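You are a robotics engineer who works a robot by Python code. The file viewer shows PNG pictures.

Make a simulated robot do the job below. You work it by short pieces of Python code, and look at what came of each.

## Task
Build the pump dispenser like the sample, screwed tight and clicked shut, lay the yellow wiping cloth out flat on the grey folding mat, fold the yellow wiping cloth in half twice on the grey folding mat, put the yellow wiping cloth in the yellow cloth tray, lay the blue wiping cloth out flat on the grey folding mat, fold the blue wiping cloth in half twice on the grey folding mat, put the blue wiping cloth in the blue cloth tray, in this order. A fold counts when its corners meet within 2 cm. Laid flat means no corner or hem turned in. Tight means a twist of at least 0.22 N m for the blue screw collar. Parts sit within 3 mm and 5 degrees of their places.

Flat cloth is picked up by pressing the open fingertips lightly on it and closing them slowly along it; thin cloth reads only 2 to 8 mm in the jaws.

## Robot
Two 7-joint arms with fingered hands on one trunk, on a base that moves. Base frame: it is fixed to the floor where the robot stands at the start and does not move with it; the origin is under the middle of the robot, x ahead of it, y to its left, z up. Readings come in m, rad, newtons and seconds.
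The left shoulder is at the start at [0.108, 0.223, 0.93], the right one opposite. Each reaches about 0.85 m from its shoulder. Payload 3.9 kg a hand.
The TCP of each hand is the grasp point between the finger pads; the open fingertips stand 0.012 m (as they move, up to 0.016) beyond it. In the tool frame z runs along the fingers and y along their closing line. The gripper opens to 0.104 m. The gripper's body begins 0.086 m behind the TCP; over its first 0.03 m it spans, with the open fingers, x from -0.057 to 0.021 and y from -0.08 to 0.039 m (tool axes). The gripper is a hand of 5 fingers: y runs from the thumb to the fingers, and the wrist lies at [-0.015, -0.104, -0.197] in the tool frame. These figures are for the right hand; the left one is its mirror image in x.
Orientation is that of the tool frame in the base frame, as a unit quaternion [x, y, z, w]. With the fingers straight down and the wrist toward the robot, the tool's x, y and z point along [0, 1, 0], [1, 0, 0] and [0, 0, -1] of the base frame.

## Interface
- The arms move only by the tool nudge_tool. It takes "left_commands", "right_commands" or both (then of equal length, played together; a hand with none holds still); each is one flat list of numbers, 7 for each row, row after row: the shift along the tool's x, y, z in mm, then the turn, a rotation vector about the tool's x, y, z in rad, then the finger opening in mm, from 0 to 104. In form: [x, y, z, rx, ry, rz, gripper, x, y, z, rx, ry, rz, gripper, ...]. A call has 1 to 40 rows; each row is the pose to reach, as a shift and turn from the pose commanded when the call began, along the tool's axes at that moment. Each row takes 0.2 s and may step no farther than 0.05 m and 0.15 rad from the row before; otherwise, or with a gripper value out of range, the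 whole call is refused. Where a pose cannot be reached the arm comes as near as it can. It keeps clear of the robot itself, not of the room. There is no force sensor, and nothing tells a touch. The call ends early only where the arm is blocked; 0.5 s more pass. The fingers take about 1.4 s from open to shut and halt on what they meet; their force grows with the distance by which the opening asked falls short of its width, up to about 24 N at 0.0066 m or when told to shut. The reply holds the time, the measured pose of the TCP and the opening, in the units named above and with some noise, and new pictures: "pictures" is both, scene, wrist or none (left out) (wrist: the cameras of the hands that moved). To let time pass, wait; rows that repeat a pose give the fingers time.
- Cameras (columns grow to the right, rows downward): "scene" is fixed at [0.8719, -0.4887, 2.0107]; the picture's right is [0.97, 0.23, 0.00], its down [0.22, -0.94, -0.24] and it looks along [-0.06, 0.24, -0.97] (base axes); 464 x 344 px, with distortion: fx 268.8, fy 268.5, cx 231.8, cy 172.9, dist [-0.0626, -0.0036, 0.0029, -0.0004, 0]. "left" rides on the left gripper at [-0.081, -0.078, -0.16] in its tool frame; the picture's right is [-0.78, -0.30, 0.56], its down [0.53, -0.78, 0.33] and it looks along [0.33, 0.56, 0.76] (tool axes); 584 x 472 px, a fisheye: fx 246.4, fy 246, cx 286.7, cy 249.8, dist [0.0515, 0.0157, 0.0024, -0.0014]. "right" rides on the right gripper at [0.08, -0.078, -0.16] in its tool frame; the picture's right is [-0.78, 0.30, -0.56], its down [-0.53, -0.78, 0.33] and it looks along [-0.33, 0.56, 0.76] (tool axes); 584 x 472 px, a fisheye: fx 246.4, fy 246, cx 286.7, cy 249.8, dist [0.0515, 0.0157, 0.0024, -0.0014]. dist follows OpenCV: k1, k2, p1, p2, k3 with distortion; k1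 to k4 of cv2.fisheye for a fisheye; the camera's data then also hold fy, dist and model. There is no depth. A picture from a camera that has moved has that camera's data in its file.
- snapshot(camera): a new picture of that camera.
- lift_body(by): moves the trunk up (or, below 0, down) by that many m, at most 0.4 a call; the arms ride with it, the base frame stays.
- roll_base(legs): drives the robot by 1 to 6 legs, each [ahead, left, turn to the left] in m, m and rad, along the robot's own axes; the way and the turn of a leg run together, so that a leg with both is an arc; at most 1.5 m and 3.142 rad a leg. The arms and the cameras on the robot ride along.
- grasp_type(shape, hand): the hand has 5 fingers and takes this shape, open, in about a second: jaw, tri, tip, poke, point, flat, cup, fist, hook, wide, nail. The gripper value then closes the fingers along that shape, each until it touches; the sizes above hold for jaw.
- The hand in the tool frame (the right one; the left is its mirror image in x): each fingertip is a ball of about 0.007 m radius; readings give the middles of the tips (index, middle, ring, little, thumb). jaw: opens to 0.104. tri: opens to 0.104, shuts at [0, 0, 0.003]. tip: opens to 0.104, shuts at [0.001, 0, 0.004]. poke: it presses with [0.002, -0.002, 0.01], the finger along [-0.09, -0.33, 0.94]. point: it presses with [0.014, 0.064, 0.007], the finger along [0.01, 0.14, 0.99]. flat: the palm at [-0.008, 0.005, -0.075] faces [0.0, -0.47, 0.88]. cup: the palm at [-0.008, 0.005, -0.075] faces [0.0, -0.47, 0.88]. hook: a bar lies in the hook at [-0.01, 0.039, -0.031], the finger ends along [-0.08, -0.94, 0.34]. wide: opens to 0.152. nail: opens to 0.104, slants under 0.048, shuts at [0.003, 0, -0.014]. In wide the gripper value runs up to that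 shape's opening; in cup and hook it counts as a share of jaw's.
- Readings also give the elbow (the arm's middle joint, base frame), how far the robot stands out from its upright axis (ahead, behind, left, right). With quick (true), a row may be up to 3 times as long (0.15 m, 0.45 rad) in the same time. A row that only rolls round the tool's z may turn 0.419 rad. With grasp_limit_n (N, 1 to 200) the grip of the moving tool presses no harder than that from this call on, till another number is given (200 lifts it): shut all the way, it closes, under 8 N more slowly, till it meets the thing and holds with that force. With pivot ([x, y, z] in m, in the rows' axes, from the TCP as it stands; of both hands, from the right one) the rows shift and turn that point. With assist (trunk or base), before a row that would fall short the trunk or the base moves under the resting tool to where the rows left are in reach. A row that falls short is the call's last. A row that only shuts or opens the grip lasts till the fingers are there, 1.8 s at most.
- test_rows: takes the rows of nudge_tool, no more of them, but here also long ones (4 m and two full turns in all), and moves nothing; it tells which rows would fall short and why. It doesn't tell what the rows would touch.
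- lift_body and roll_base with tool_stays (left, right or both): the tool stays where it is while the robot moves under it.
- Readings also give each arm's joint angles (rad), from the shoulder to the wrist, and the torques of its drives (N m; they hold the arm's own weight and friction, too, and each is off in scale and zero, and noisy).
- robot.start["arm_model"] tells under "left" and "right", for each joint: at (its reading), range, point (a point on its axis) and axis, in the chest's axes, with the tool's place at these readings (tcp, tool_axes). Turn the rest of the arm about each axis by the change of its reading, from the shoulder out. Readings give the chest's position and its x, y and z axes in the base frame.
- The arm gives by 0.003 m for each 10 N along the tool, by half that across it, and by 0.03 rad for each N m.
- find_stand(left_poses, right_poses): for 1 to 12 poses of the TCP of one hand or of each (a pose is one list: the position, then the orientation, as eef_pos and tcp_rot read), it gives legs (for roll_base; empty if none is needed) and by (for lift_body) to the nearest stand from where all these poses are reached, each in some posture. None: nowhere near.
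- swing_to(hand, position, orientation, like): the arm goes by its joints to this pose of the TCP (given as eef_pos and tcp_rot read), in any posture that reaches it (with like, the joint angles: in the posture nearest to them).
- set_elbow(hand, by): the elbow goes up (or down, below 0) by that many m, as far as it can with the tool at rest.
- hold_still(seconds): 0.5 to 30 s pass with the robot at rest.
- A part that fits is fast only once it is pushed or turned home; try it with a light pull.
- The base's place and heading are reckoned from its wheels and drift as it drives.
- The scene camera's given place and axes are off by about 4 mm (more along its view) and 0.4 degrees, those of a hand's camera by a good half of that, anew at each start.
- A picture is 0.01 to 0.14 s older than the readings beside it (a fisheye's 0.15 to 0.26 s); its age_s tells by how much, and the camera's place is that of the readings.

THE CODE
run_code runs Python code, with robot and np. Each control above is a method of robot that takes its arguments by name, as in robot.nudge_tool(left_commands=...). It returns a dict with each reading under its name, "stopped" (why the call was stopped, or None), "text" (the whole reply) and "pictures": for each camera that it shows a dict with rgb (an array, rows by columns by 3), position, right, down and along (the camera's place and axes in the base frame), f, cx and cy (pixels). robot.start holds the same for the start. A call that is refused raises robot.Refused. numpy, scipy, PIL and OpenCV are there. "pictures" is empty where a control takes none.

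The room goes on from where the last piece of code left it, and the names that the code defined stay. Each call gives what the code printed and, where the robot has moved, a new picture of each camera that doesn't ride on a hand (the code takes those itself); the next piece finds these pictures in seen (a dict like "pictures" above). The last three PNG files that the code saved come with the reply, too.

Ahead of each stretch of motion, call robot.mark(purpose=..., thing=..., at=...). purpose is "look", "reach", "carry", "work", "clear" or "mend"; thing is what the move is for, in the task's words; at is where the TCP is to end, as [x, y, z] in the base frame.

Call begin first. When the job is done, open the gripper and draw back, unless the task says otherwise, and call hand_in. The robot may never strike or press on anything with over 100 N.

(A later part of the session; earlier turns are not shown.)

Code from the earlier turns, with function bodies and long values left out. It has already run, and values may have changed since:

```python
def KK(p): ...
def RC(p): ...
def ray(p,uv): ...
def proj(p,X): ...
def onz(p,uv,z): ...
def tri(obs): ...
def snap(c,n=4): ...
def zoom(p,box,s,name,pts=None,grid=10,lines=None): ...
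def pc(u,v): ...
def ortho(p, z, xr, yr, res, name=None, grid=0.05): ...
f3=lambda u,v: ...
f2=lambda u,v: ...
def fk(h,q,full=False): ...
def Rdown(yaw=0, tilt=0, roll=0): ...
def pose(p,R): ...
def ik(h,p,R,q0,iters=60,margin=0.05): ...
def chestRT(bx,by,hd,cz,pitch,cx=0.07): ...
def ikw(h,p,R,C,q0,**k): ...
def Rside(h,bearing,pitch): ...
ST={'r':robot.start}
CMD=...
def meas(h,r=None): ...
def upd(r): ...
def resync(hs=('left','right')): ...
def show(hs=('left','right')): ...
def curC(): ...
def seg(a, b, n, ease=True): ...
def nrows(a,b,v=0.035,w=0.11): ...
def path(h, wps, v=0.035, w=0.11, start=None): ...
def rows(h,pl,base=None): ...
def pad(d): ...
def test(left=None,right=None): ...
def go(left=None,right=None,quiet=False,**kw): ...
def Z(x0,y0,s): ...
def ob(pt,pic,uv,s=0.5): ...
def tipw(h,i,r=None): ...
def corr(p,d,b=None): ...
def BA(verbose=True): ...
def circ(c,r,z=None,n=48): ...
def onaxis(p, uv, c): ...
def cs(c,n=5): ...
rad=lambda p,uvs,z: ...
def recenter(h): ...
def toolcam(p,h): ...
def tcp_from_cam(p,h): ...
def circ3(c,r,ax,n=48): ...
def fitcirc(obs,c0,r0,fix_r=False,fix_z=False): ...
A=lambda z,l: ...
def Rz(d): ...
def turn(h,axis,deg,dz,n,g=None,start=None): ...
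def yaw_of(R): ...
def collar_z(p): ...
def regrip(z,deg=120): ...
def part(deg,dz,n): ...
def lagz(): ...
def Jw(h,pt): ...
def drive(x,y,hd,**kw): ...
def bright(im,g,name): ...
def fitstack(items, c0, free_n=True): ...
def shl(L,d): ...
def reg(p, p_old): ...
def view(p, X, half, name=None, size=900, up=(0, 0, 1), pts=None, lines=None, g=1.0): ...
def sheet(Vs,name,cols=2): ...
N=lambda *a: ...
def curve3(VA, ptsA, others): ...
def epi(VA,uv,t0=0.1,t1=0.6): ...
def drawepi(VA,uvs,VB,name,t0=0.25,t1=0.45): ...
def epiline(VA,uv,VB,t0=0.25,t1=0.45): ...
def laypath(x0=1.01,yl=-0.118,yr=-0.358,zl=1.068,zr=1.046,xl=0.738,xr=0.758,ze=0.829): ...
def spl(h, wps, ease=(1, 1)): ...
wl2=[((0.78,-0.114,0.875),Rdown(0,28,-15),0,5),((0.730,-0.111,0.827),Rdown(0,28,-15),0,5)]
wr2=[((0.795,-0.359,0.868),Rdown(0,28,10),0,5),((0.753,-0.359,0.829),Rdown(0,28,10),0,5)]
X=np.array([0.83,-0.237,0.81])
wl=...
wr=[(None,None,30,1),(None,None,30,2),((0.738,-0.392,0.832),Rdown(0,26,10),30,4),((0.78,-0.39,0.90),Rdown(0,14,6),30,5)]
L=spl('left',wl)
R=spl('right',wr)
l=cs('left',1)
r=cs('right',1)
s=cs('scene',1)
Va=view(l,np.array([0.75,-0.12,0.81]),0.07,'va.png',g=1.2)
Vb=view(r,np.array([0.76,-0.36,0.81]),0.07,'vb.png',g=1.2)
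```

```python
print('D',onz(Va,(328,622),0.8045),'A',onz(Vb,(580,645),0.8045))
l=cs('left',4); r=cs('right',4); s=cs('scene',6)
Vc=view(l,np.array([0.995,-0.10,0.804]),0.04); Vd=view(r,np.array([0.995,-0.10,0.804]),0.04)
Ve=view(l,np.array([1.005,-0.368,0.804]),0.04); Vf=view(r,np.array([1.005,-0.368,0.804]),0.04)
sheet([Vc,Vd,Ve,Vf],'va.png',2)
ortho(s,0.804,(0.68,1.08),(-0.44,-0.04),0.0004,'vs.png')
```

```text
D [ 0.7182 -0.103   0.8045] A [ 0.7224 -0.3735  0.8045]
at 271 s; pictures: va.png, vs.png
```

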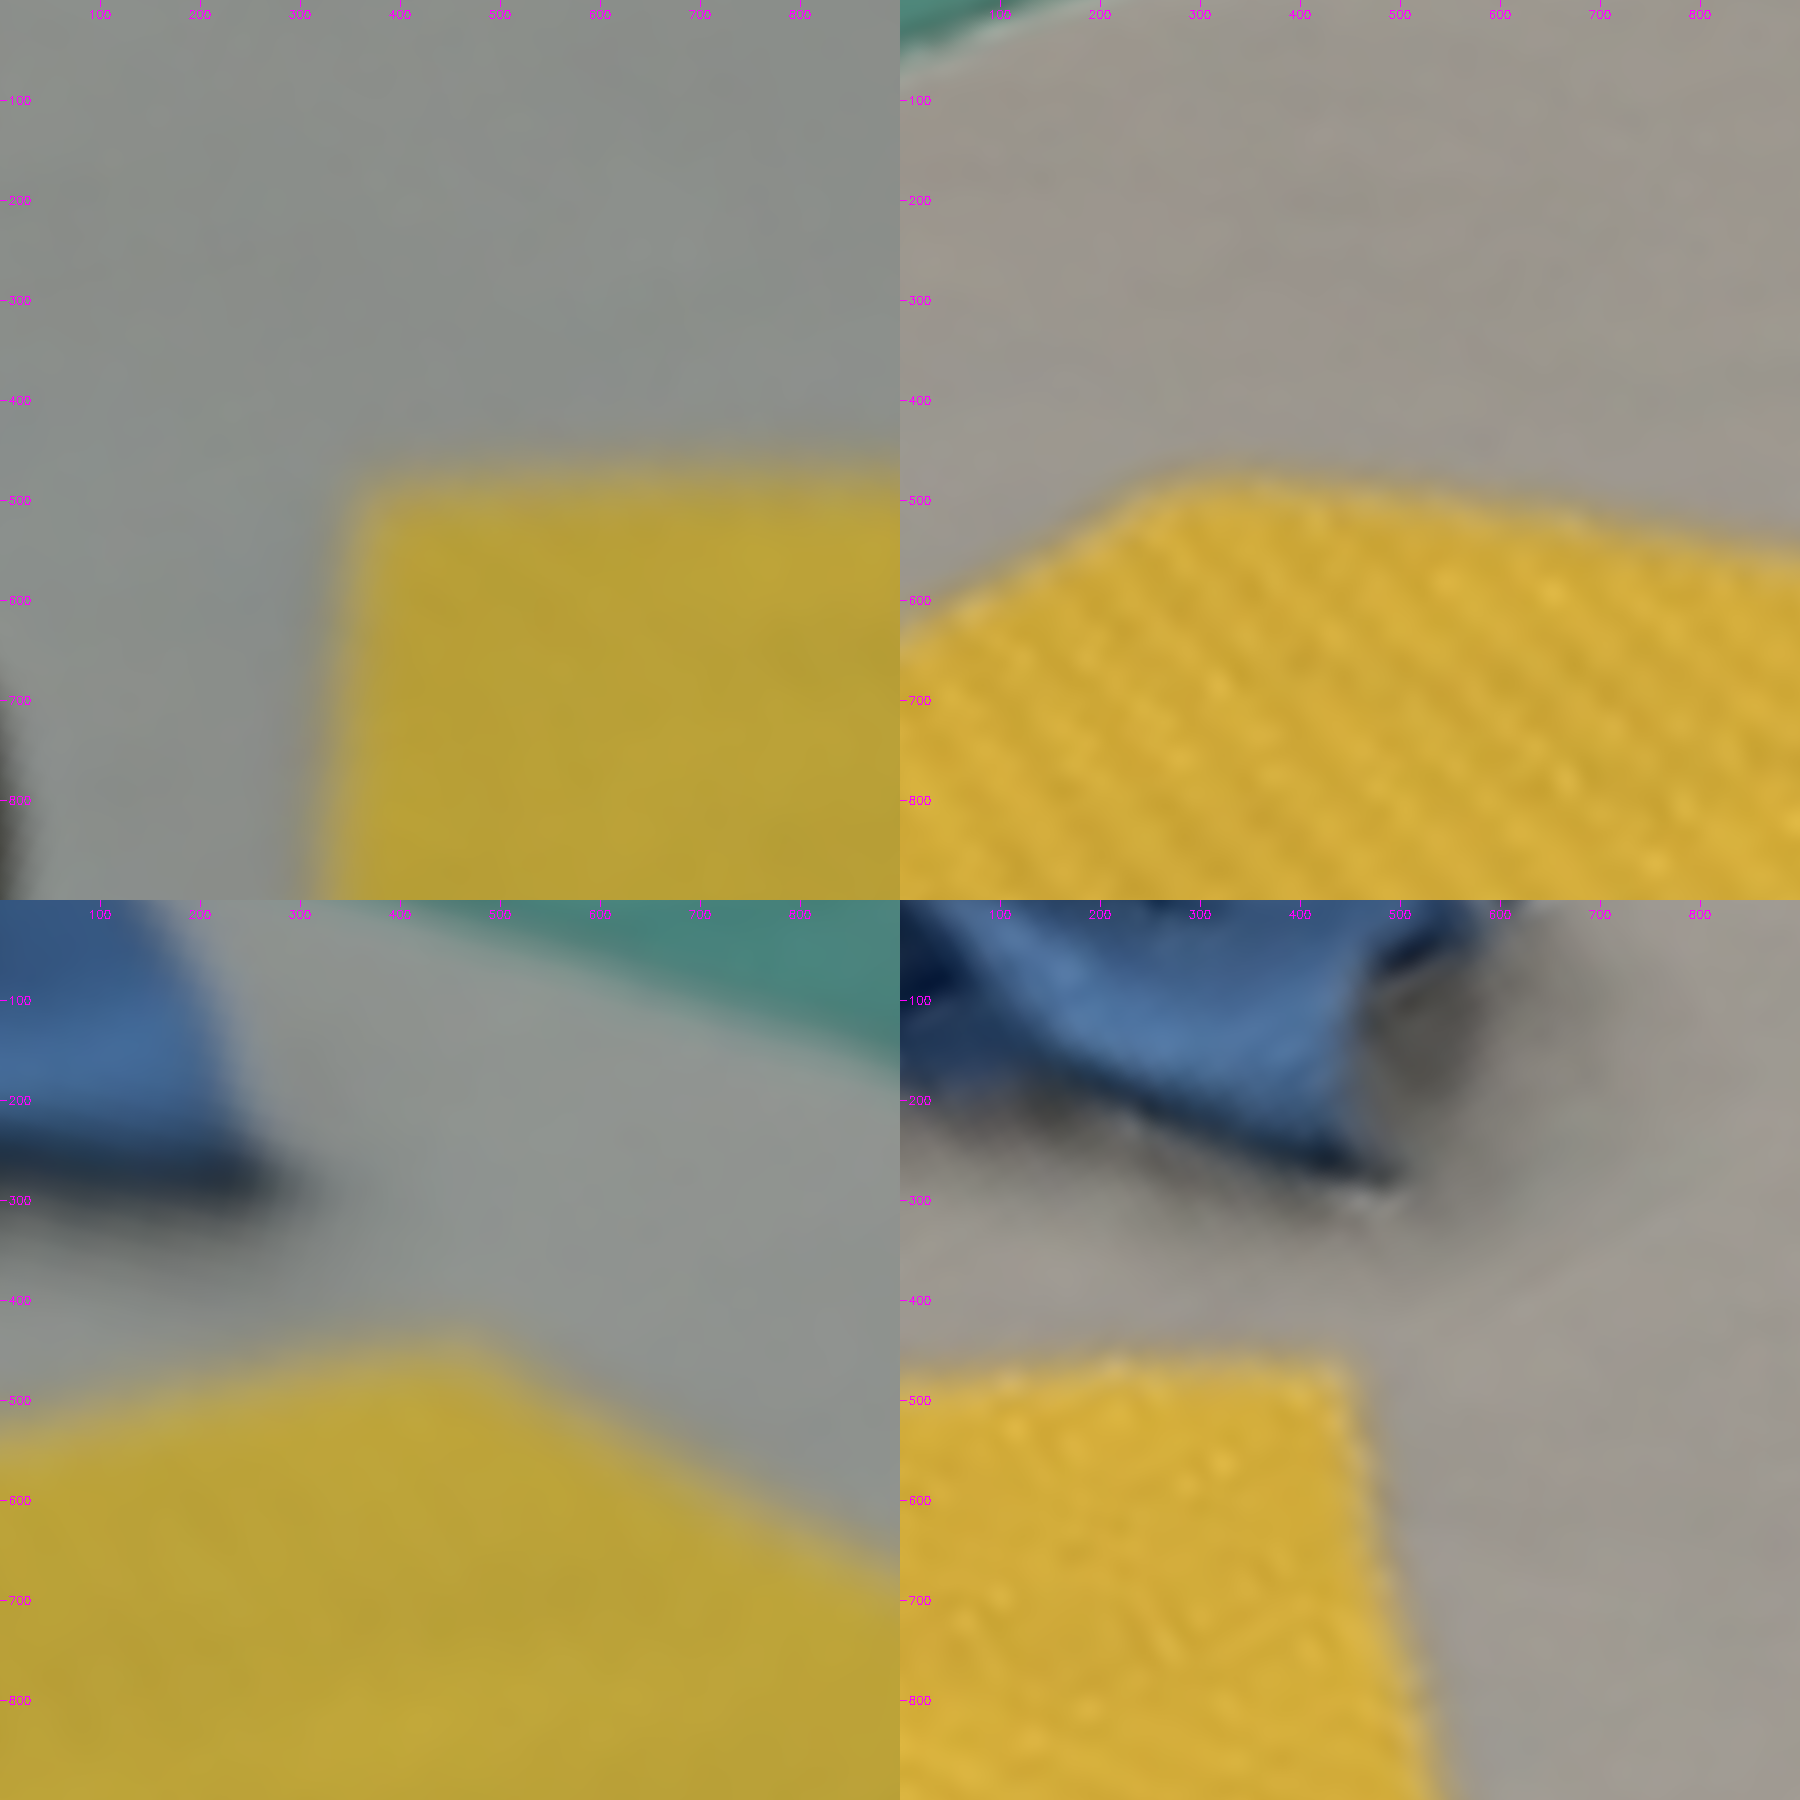

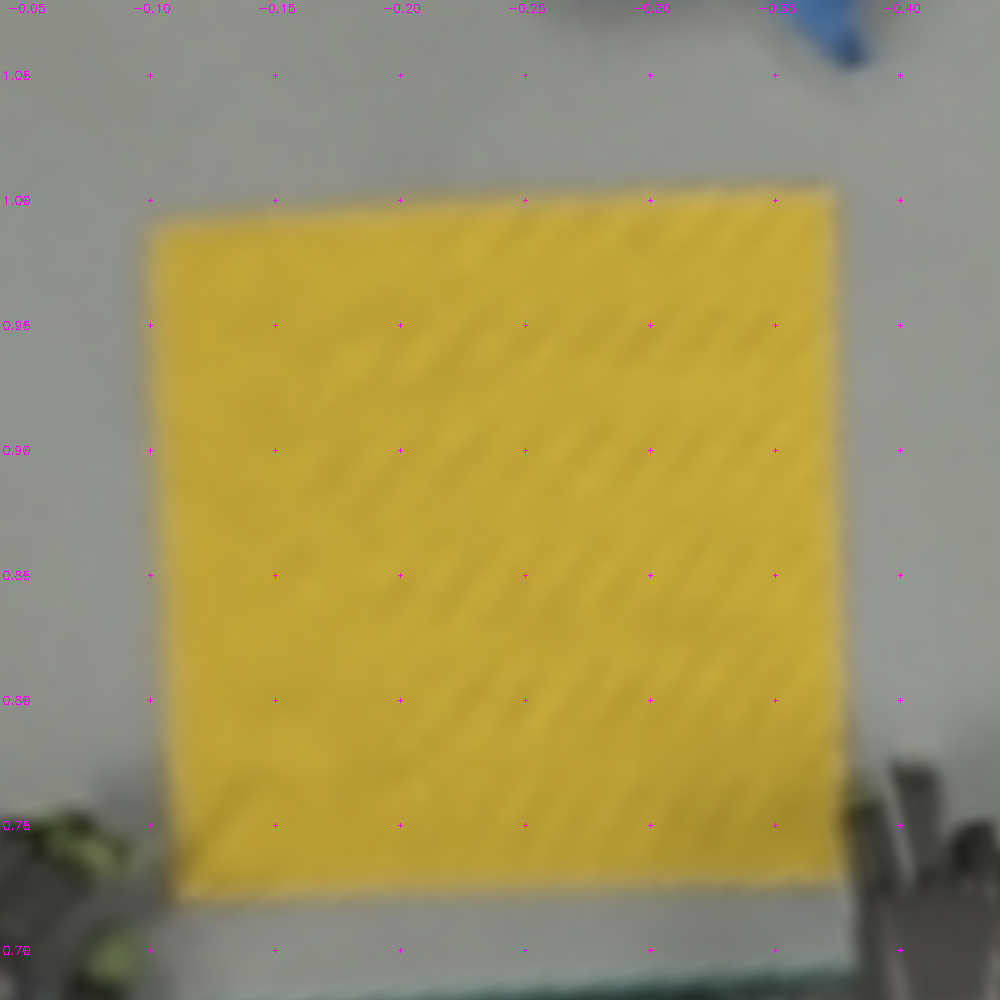

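```python
wl=[((0.745,-0.088,0.875),Rdown(0,18,-12),30,4),((0.86,-0.10,0.895),Rdown(1,8,-5),29,5),((0.960,-0.110,0.852),Rdown(2,2,0),28,6)]
wr=[((0.765,-0.39,0.875),Rdown(0,18,8),30,4),((0.875,-0.37,0.895),Rdown(1,8,3),29,5),((0.972,-0.353,0.852),Rdown(2,2,0),28,6)]
L=spl('left',wl); R=spl('right',wr)
test(L,R)
```

```text
every row is in reach
left fingertips at the last pose, as now bent (base frame): [[0.982, -0.121, 0.85], [0.981, -0.103, 0.85], [0.95, -0.088, 0.908], [0.948, -0.077, 0.915], [0.937, -0.113, 0.849]]
right fingertips at the last pose, as now bent (base frame): [[0.994, -0.344, 0.848], [0.994, -0.362, 0.848], [0.964, -0.379, 0.906], [0.962, -0.39, 0.913], [0.949, -0.355, 0.847]]
at 271 s; pictures: scene
```

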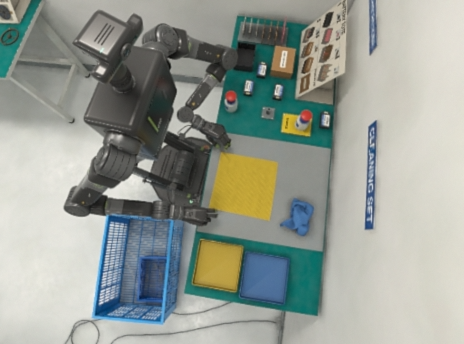

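```python
robot.mark(purpose='reach',thing='far corners of the yellow wiping cloth',at=[0.975,-0.353,0.814])
go(L,R)
l=cs('left',4); r=cs('right',4)
Vc=view(l,np.array([0.985,-0.10,0.804]),0.04); Vd=view(r,np.array([0.985,-0.10,0.804]),0.04)
Ve=view(l,np.array([0.997,-0.362,0.804]),0.04); Vf=view(r,np.array([0.997,-0.362,0.804]),0.04)
sheet([Vc,Vd,Ve,Vf],'va.png',2)
```

```text
left [ 0.9614 -0.112   0.8522] err mm [ 1.4 -2.   0.2] rot [-0.001  0.004  0.005] w 0.0286 q [ 1.09  0.31 -1.56  1.58  0.42 -1.33  1.48] tau [14.73, -0.03, 6.3, 3.45, -0.83, 0.09, 0.18] elb [0.7555, 0.1833, 1.094]
right [ 0.9718 -0.354   0.8514] err mm [-0.2 -1.  -0.6] rot [ 0.001  0.005 -0.007] w 0.0275 q [ 0.48  0.64 -0.64  1.73 -2.73  1.16 -2.52] tau [11.67, 5.9, 6.46, 5.04, -0.44, -0.57, 0.16] elb [0.6064, -0.5303, 1.0115]
t 275.1 base [0.4604, -0.1194, -0.011] chest [0.4309, -0.1203, 1.2439]
at 275 s; pictures: scene, va.png
```

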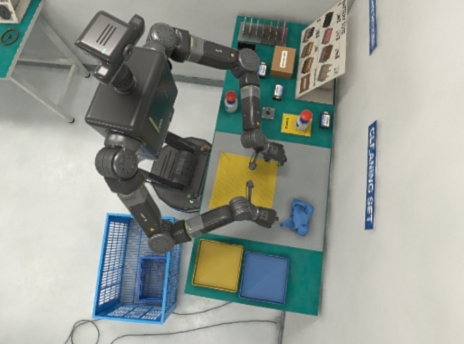

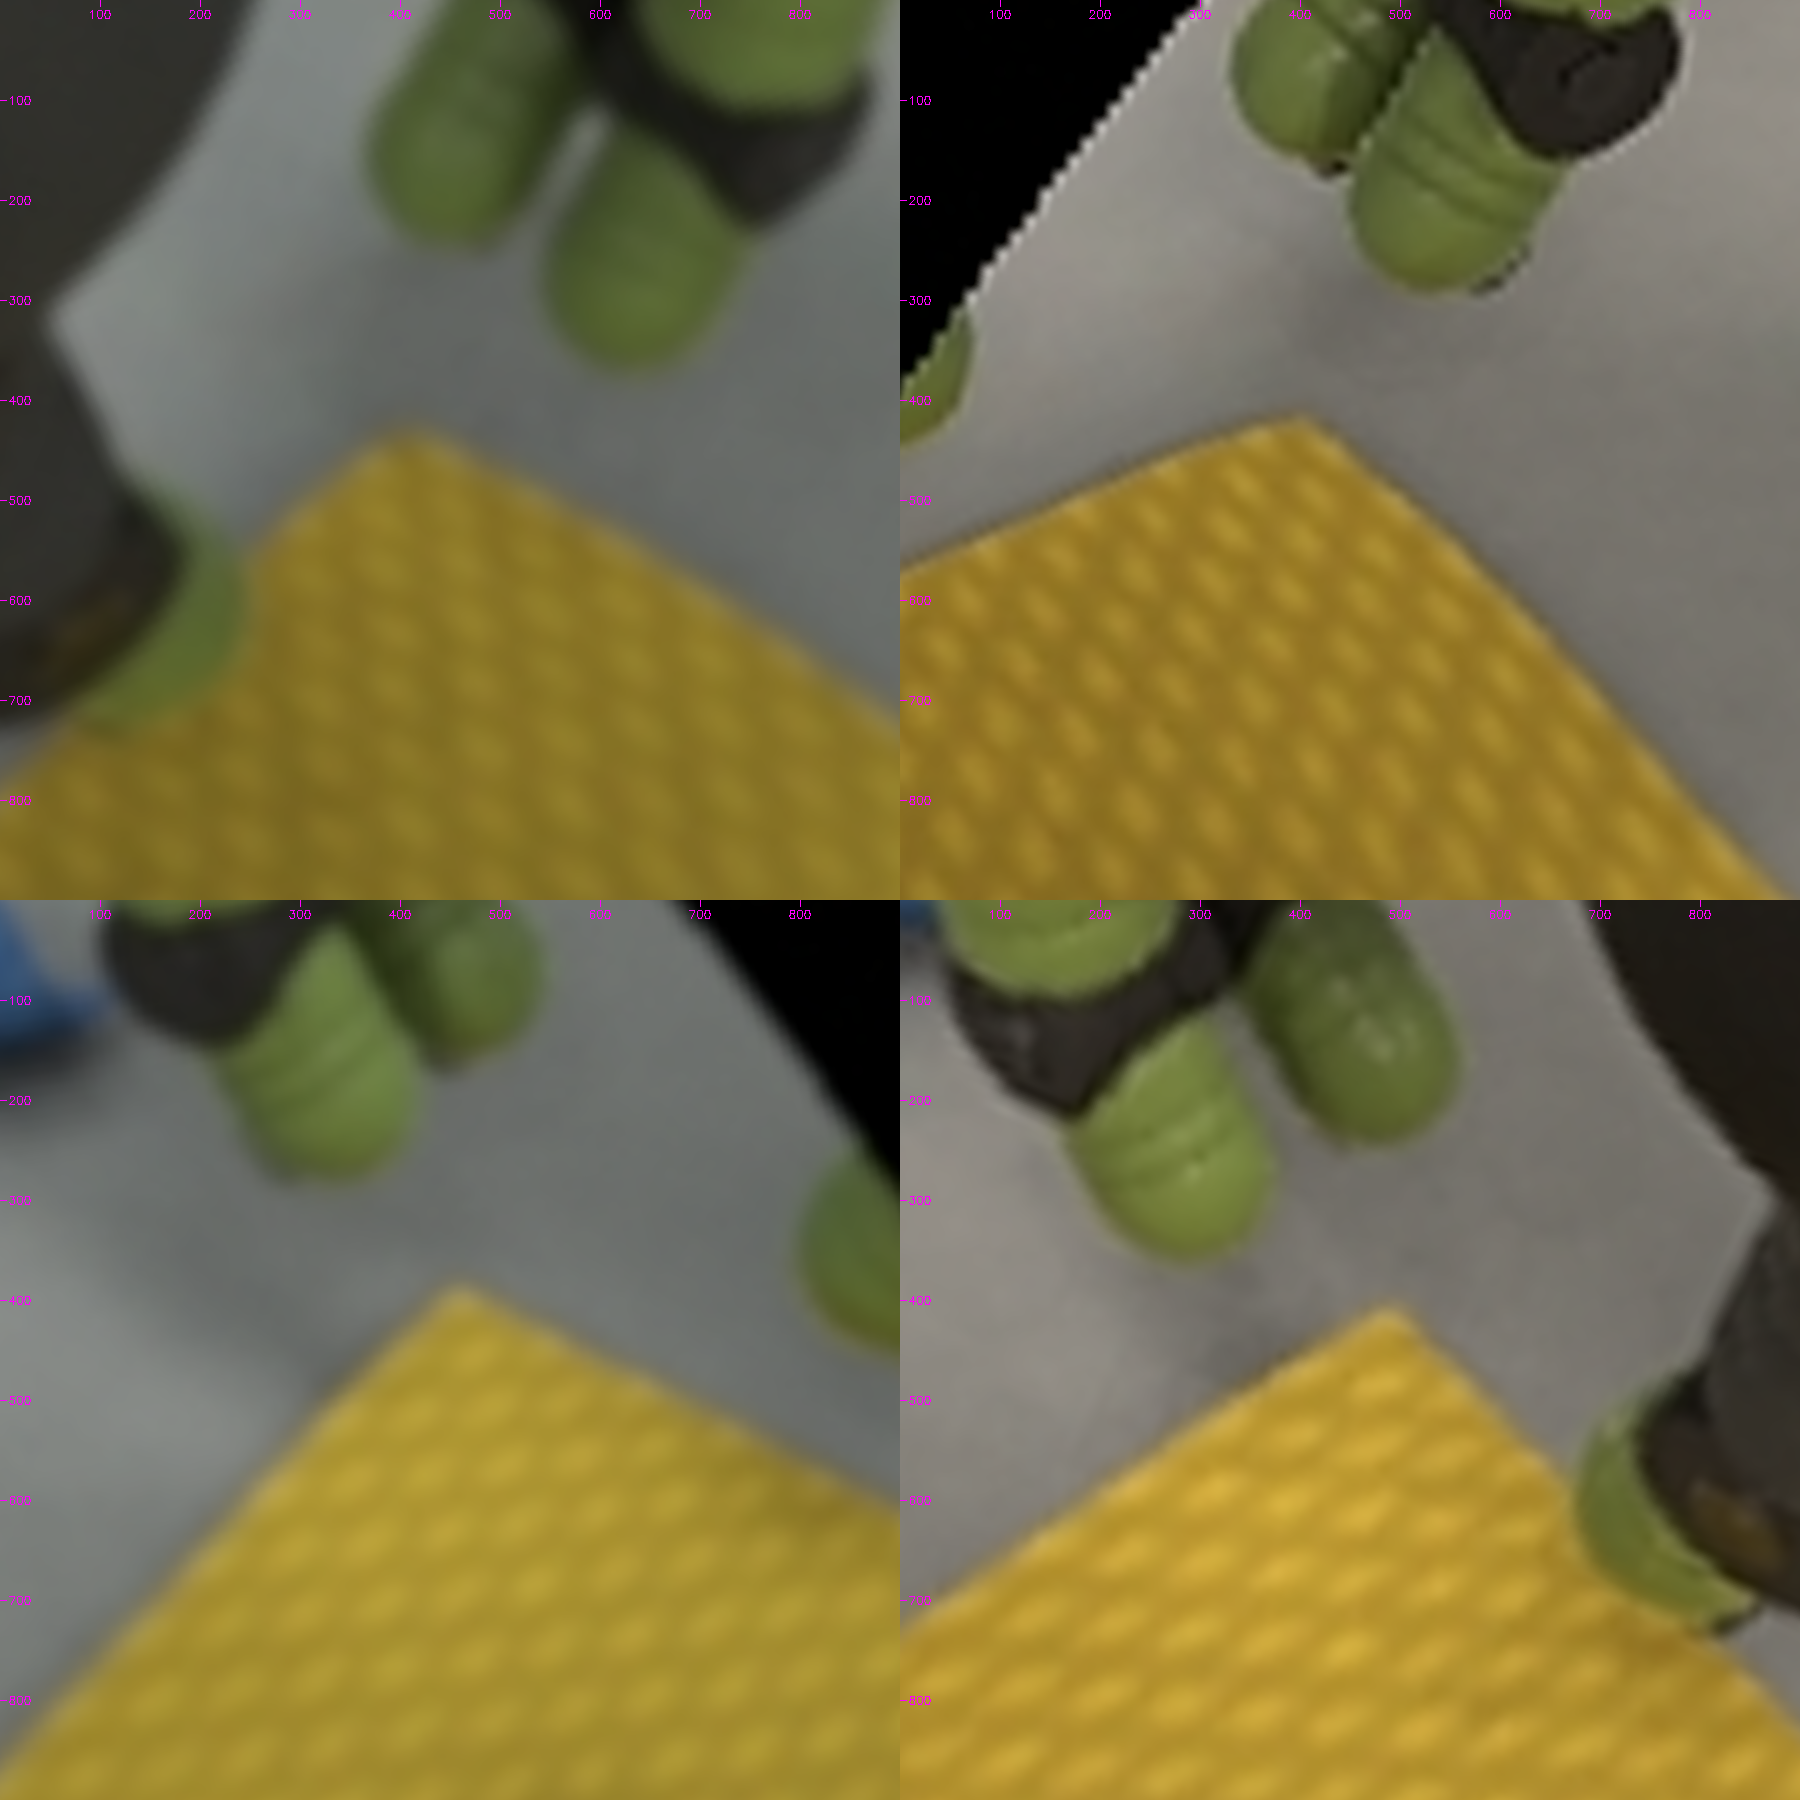

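```python
print('C',tri([(Vc,(414,420)),(Vd,(402,407))]),onz(Vc,(414,420),0.8045))
print('B',tri([(Ve,(464,380)),(Vf,(495,400))]),onz(Vf,(495,400),0.8045))
for h in ('left','right'):
    for i in (0,1,4): print(h,i,tipw(h,i))
```

```text
C (array([ 0.9813, -0.0988,  0.8106]), [array([-3.3,  4.8]), array([ 4.3, -3.9])]) [ 0.9849 -0.0957  0.8045]
B (array([ 0.9984, -0.3675,  0.8066]), [array([8.1, 6.9]), array([-6.3, -8.5])]) [ 0.9985 -0.3683  0.8045]
left 0 [ 0.9834 -0.1197  0.8496]
left 1 [ 0.9821 -0.1013  0.8493]
left 4 [ 0.9397 -0.1131  0.8487]
right 0 [ 0.9937 -0.3445  0.8472]
right 1 [ 0.9926 -0.3623  0.8484]
right 4 [ 0.9501 -0.3541  0.8477]
at 275 s; pictures: none, as the robot has not moved
```

```python
t0={h:np.array(ST['r'][h+'_joint torques']) for h in ('left','right')}
go(spl('left',[((0.957,-0.113,0.824),None,28,3),((0.957,-0.113,0.8145),None,28,3)]),spl('right',[((0.972,-0.352,0.824),None,28,3),((0.972,-0.352,0.815),None,28,3)]))
for h in ('left','right'):
    print(ST['r'][h+'_fingertips'])
    for i in (0,1,4): print(h,i,tipw(h,i))
l=cs('left',2); r=cs('right',2)
Vc=view(l,np.array([0.96,-0.11,0.808]),0.04); Vd=view(r,np.array([0.96,-0.11,0.808]),0.04)
Ve=view(l,np.array([0.973,-0.355,0.808]),0.04); Vf=view(r,np.array([0.973,-0.355,0.808]),0.04)
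sheet([Vc,Vd,Ve,Vf],'va.png',2)
```

```text
left [ 0.9556 -0.1133  0.8162] err mm [-1.4 -0.3  1.7] rot [-0.001  0.004  0.005] w 0.0286 q [ 1.02  0.29 -1.58  1.52  0.35 -1.27  1.5 ] tau [14.52, -0.9, 5.86, 3.07, -0.79, 0.27, 0.1] elb [0.7456, 0.1794, 1.0759]
right [ 0.9709 -0.3511  0.8153] err mm [-1.1  0.9  0.3] rot [ 0.002  0.004 -0.004] w 0.0275 q [ 0.45  0.62 -0.67  1.65 -2.78  1.07 -2.5 ] tau [10.94, 4.85, 4.59, 3.7, -0.17, -0.48, 0.04] elb [0.5986, -0.5238, 1.0041]
t 276.5 base [0.4604, -0.1194, -0.011] chest [0.4312, -0.1211, 1.2433]
[[-0.0086, 0.0216, 0.0033], [0.0099, 0.021, 0.0035], [0.0242, -0.0066, -0.0547], [0.0356, -0.0079, -0.0625], [-0.0002, -0.0218, 0.0028]]
left 0 [ 0.9776 -0.121   0.8136]
left 1 [ 0.9763 -0.1026  0.8133]
left 4 [ 0.9339 -0.1144  0.8127]
[[0.0089, 0.022, 0.0049], [-0.0089, 0.0205, 0.0036], [-0.0249, -0.0071, -0.0553], [-0.037, -0.0094, -0.0626], [0.0005, -0.0218, 0.0031]]
right 0 [ 0.9928 -0.3415  0.8111]
right 1 [ 0.9918 -0.3593  0.8123]
right 4 [ 0.9492 -0.3513  0.8115]
at 277 s; pictures: scene, va.png
```

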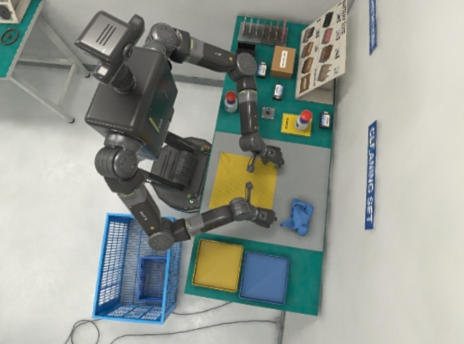

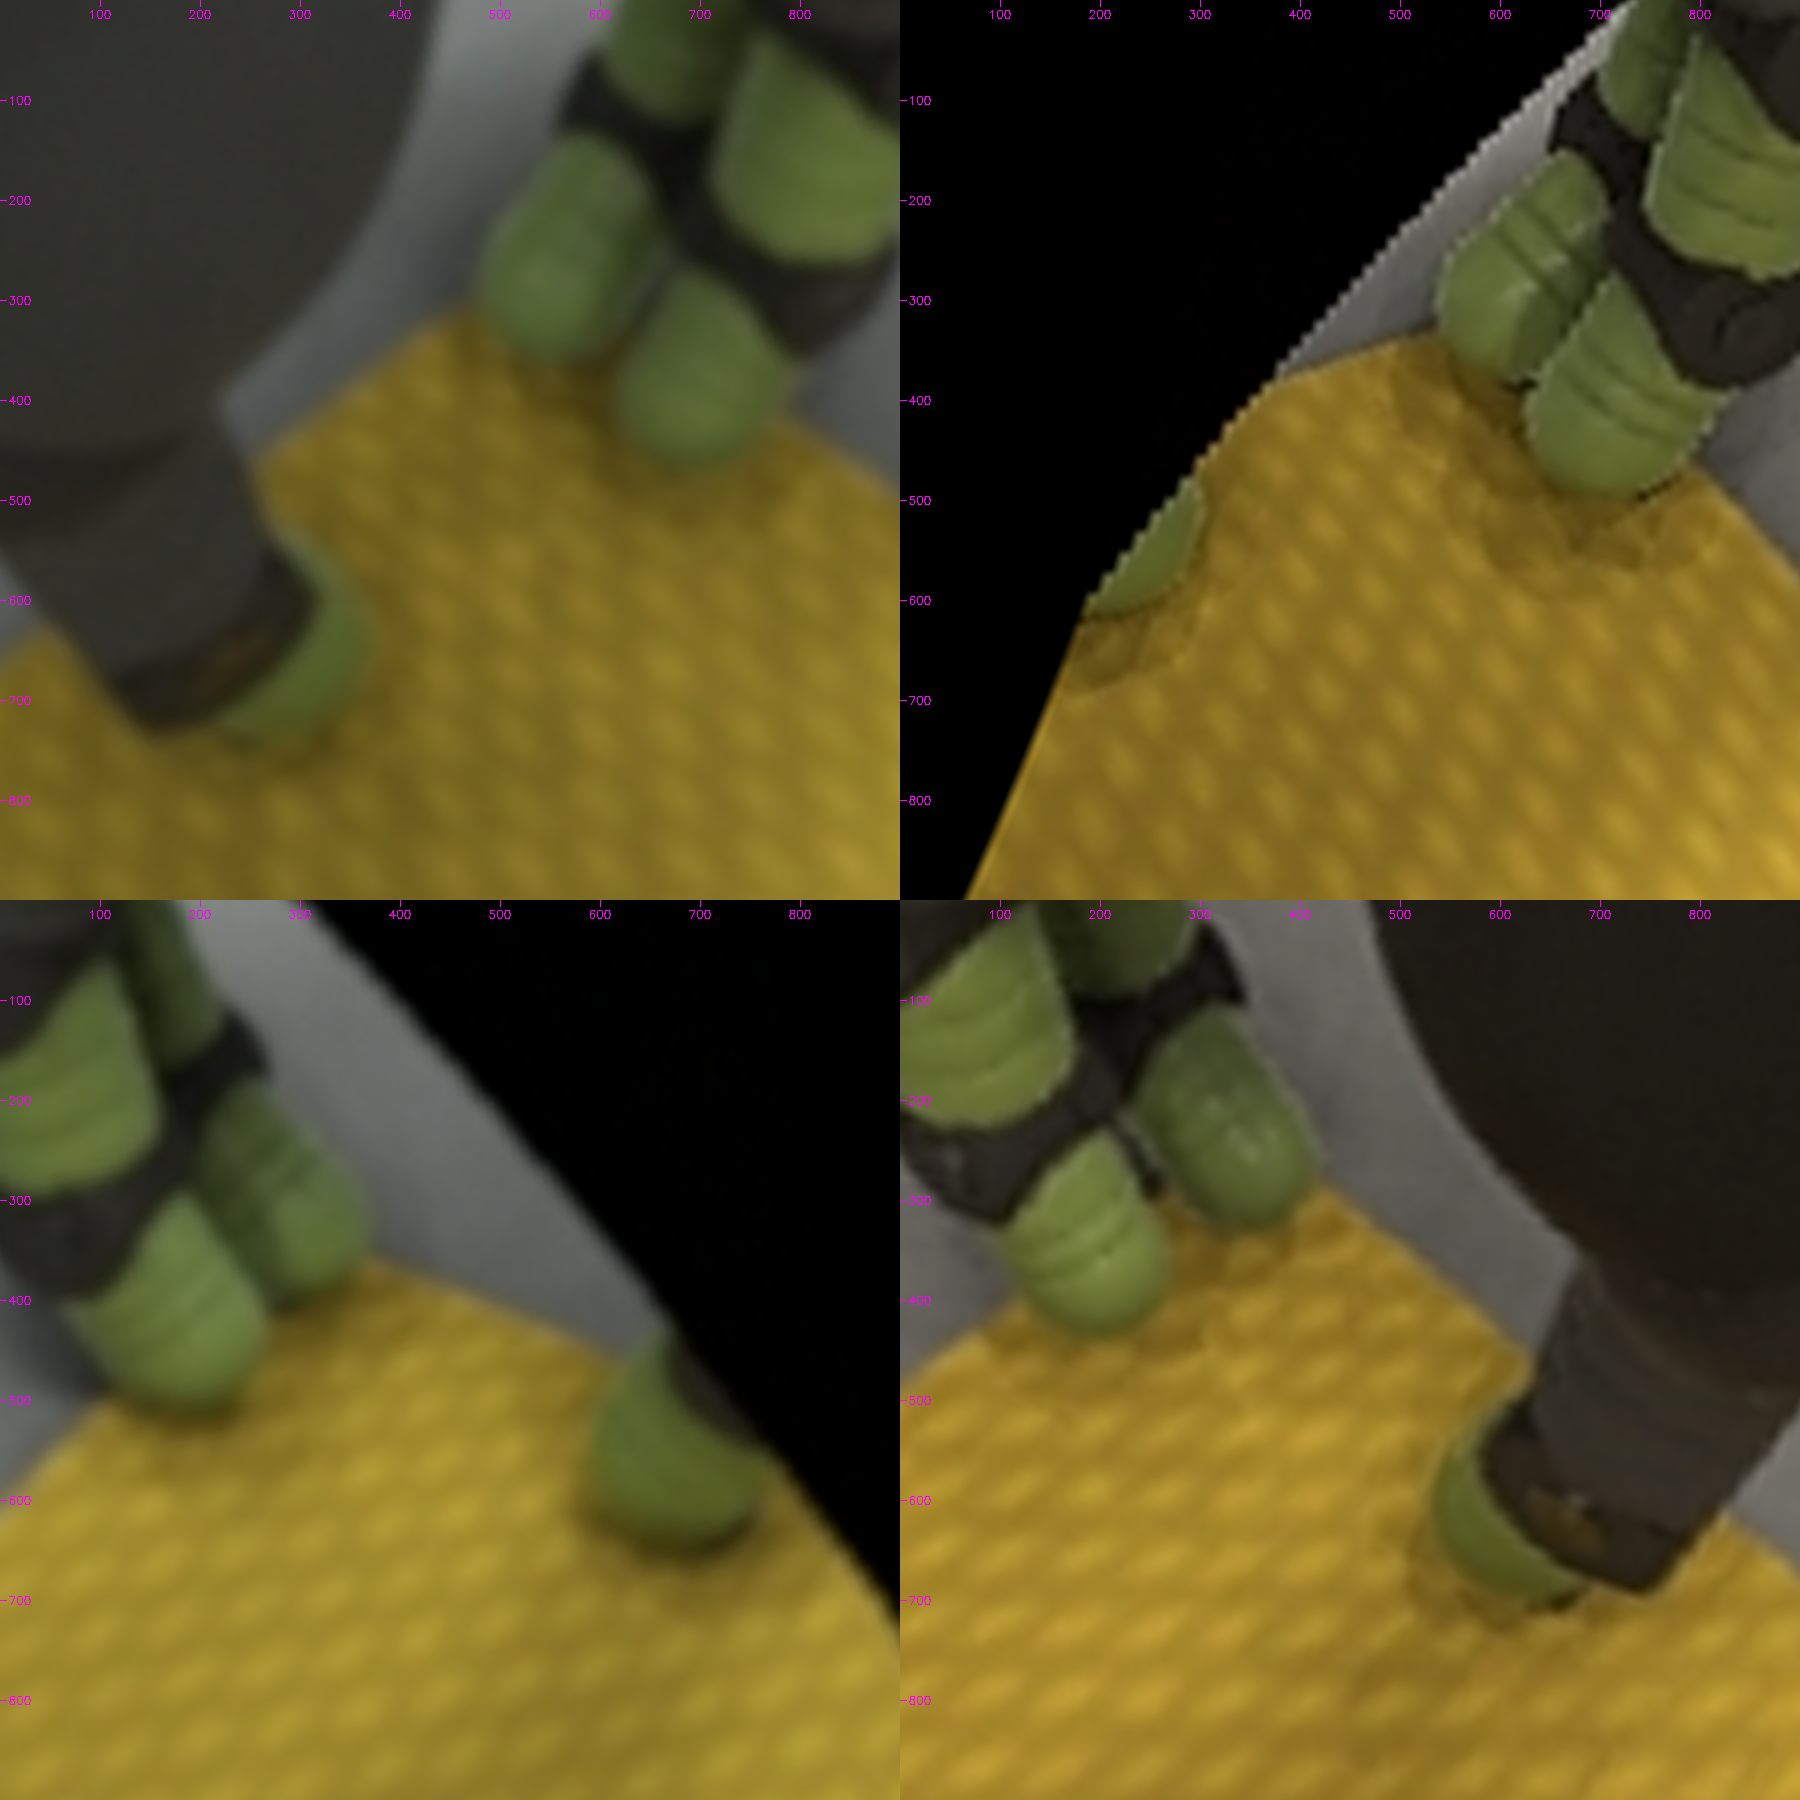

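```python
def closerows(h,p,g0,n=7,hold=4):
    Rm=CMD[h][1]; p=np.array(p,float)
    rows=[[p,Rm,g0],[p,Rm,g0]]
    rows+=[[p,Rm,float(g0*(1-(k+1)/n))] for k in range(n)]
    rows+=[[p,Rm,0.0]]*hold
    return rows
go(closerows('left',(0.957,-0.113,0.8112),28),closerows('right',(0.972,-0.352,0.8135),28),grasp_limit_n=8)
for h in ('left','right'):
    print(ST['r'][h+'_fingertips'])
l=cs('left',2); r=cs('right',2)
Vc=view(l,np.array([0.96,-0.11,0.808]),0.05); Vd=view(r,np.array([0.96,-0.11,0.808]),0.05)
Ve=view(l,np.array([0.973,-0.355,0.808]),0.05); Vf=view(r,np.array([0.973,-0.355,0.808]),0.05)
sheet([Vc,Vd,Ve,Vf],'va.png',2)
```

```text
left [ 0.9551 -0.115   0.8148] err mm [-1.9 -2.   3.6] rot [-0.004  0.004  0.005] w 0.0001 q [ 1.02  0.29 -1.58  1.51  0.35 -1.27  1.5 ] tau [13.82, 0.65, 5.16, 2.68, -0.59, -0.13, 0.03] elb [0.7433, 0.1725, 1.0735]
right [ 0.9688 -0.3515  0.8143] err mm [-3.2  0.5  0.8] rot [ 0.002  0.004 -0.004] w 0.0001 q [ 0.45  0.62 -0.67  1.65 -2.78  1.07 -2.5 ] tau [10.72, 5.72, 4.99, 3.45, -0.44, -0.37, 0.03] elb [0.598, -0.5257, 1.0035]
t 281.4 base [0.4603, -0.1194, -0.011] chest [0.431, -0.1213, 1.2437]
[[-0.0086, 0.0023, 0.004], [0.0089, 0.0025, 0.0038], [0.0254, -0.006, -0.0633], [0.0356, -0.0075, -0.0679], [0.0, -0.0031, 0.0029]]
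[[0.0085, 0.0037, 0.0044], [-0.0082, 0.002, 0.003], [-0.0249, -0.0068, -0.0624], [-0.0362, -0.0077, -0.068], [-0.001, -0.0004, 0.003]]
at 281 s; pictures: scene, va.png
```

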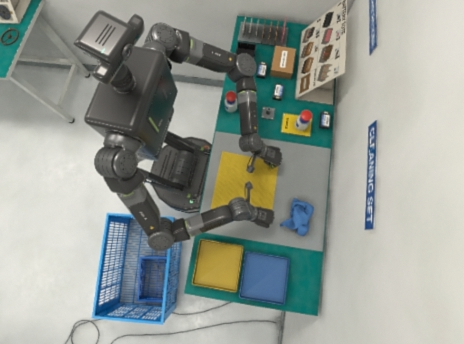

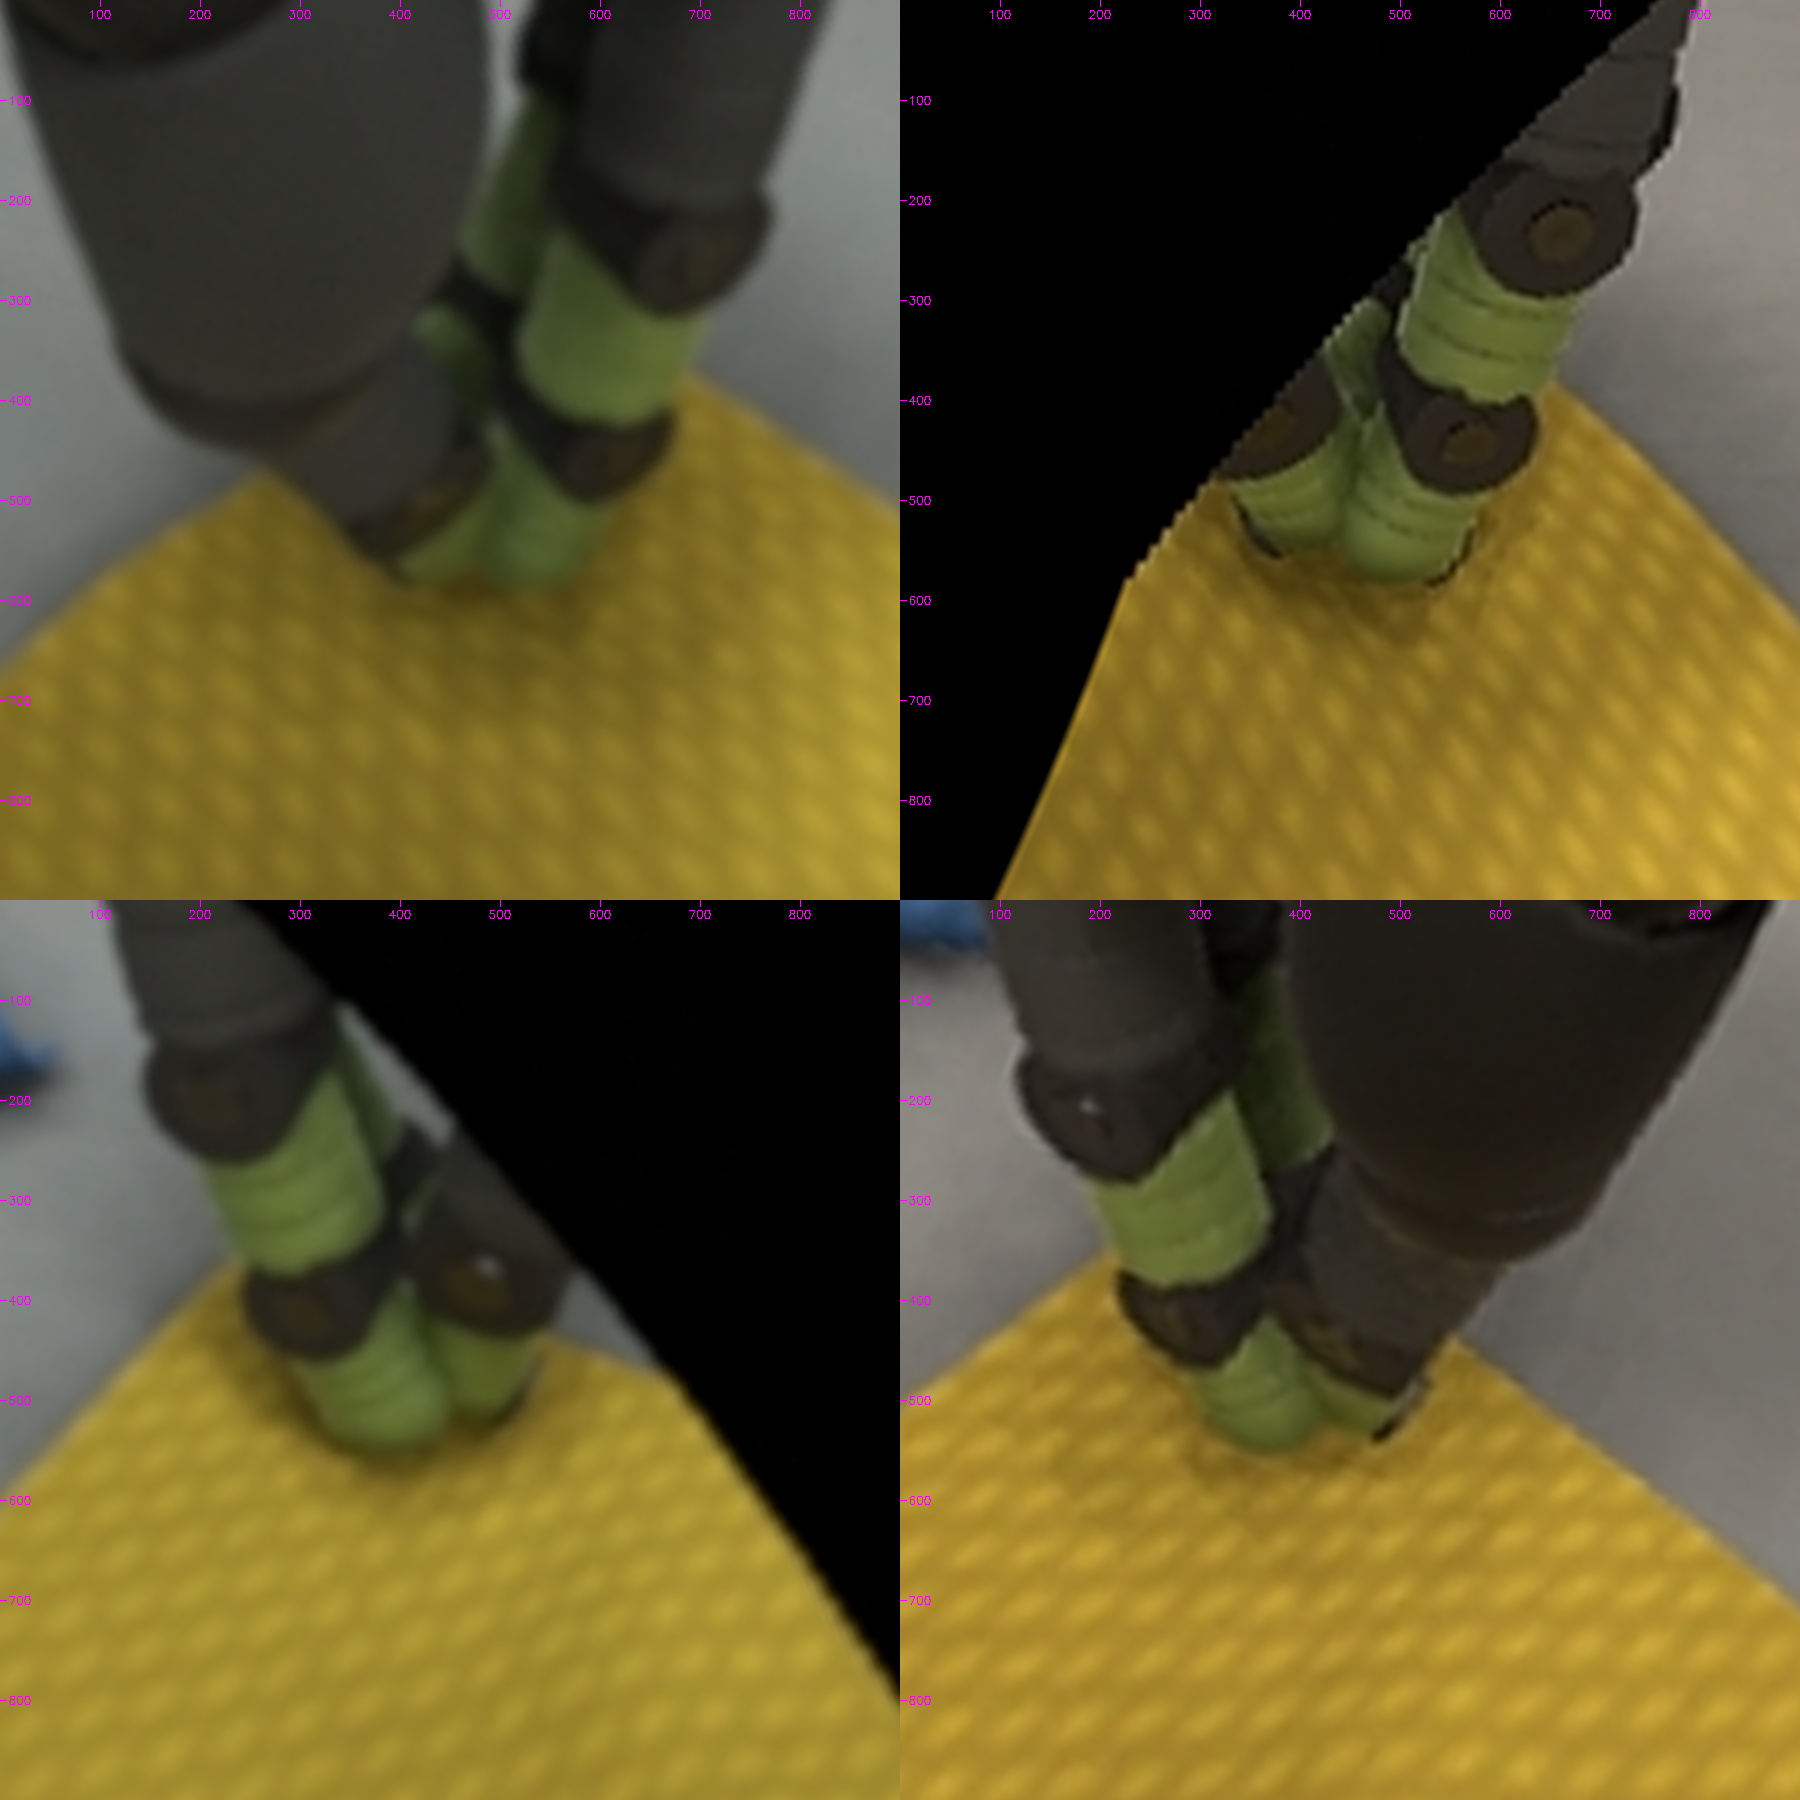

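```python
robot.mark(purpose='mend',thing='far corners of the yellow wiping cloth (pinch again)',at=[0.967,-0.353,0.812])
wl=[((0.955,-0.112,0.819),Rdown(2,1,0),10,2),((0.952,-0.111,0.819),None,40,3),((0.952,-0.111,0.8085),None,40,3),(None,None,40,1)]
wr=[((0.970,-0.353,0.821),Rdown(2,1,0),10,2),((0.967,-0.353,0.821),None,40,3),((0.967,-0.353,0.8100),None,40,3),(None,None,40,1)]
go(spl('left',wl),spl('right',wr))
for h in ('left','right'):
    print(ST['r'][h+'_fingertips'])
    for i in (0,1,4): print(h,i,tipw(h,i))
l=cs('left',2); r=cs('right',2)
Vc=view(l,np.array([0.955,-0.11,0.808]),0.05); Vd=view(r,np.array([0.955,-0.11,0.808]),0.05)
Ve=view(l,np.array([0.968,-0.355,0.808]),0.05); Vf=view(r,np.array([0.968,-0.355,0.808]),0.05)
sheet([Vc,Vd,Ve,Vf],'va.png',2)
```

```text
left [ 0.9516 -0.1139  0.8152] err mm [-0.4 -2.9  6.7] rot [-0.007  0.005  0.003] w 0.0401 q [ 1.03  0.29 -1.58  1.51  0.38 -1.27  1.5 ] tau [10.64, 0.03, 3.34, 1.69, -0.03, 0.08, 0.01] elb [0.7433, 0.1762, 1.077]
right [ 0.9661 -0.3539  0.814 ] err mm [-0.9 -0.9  4. ] rot [ 0.003 -0.002 -0.004] w 0.0409 q [ 0.45  0.63 -0.68  1.65 -2.76  1.08 -2.51] tau [7.75, 5.76, 3.14, 2.34, -0.01, 0.12, -0.04] elb [0.6009, -0.5255, 1.0054]
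t 284.1 base [0.4604, -0.1194, -0.011] chest [0.4287, -0.1189, 1.2443]
[[-0.0088, 0.0272, 0.004], [0.0096, 0.0272, 0.0033], [0.0254, -0.0072, -0.0543], [0.0361, -0.0084, -0.0619], [0.0017, -0.028, 0.0034]]
left 0 [ 0.9792 -0.1217  0.8116]
left 1 [ 0.9785 -0.1033  0.8122]
left 4 [ 0.9236 -0.1133  0.8114]
[[0.009, 0.0269, 0.0039], [-0.0094, 0.0272, 0.0046], [-0.0232, -0.0066, -0.0558], [-0.0357, -0.0078, -0.0629], [-0.0011, -0.0275, 0.0033]]
right 0 [ 0.9928 -0.3441  0.8107]
right 1 [ 0.9937 -0.3624  0.8099]
right 4 [ 0.9387 -0.3558  0.8102]
at 284 s; pictures: scene, va.png
```

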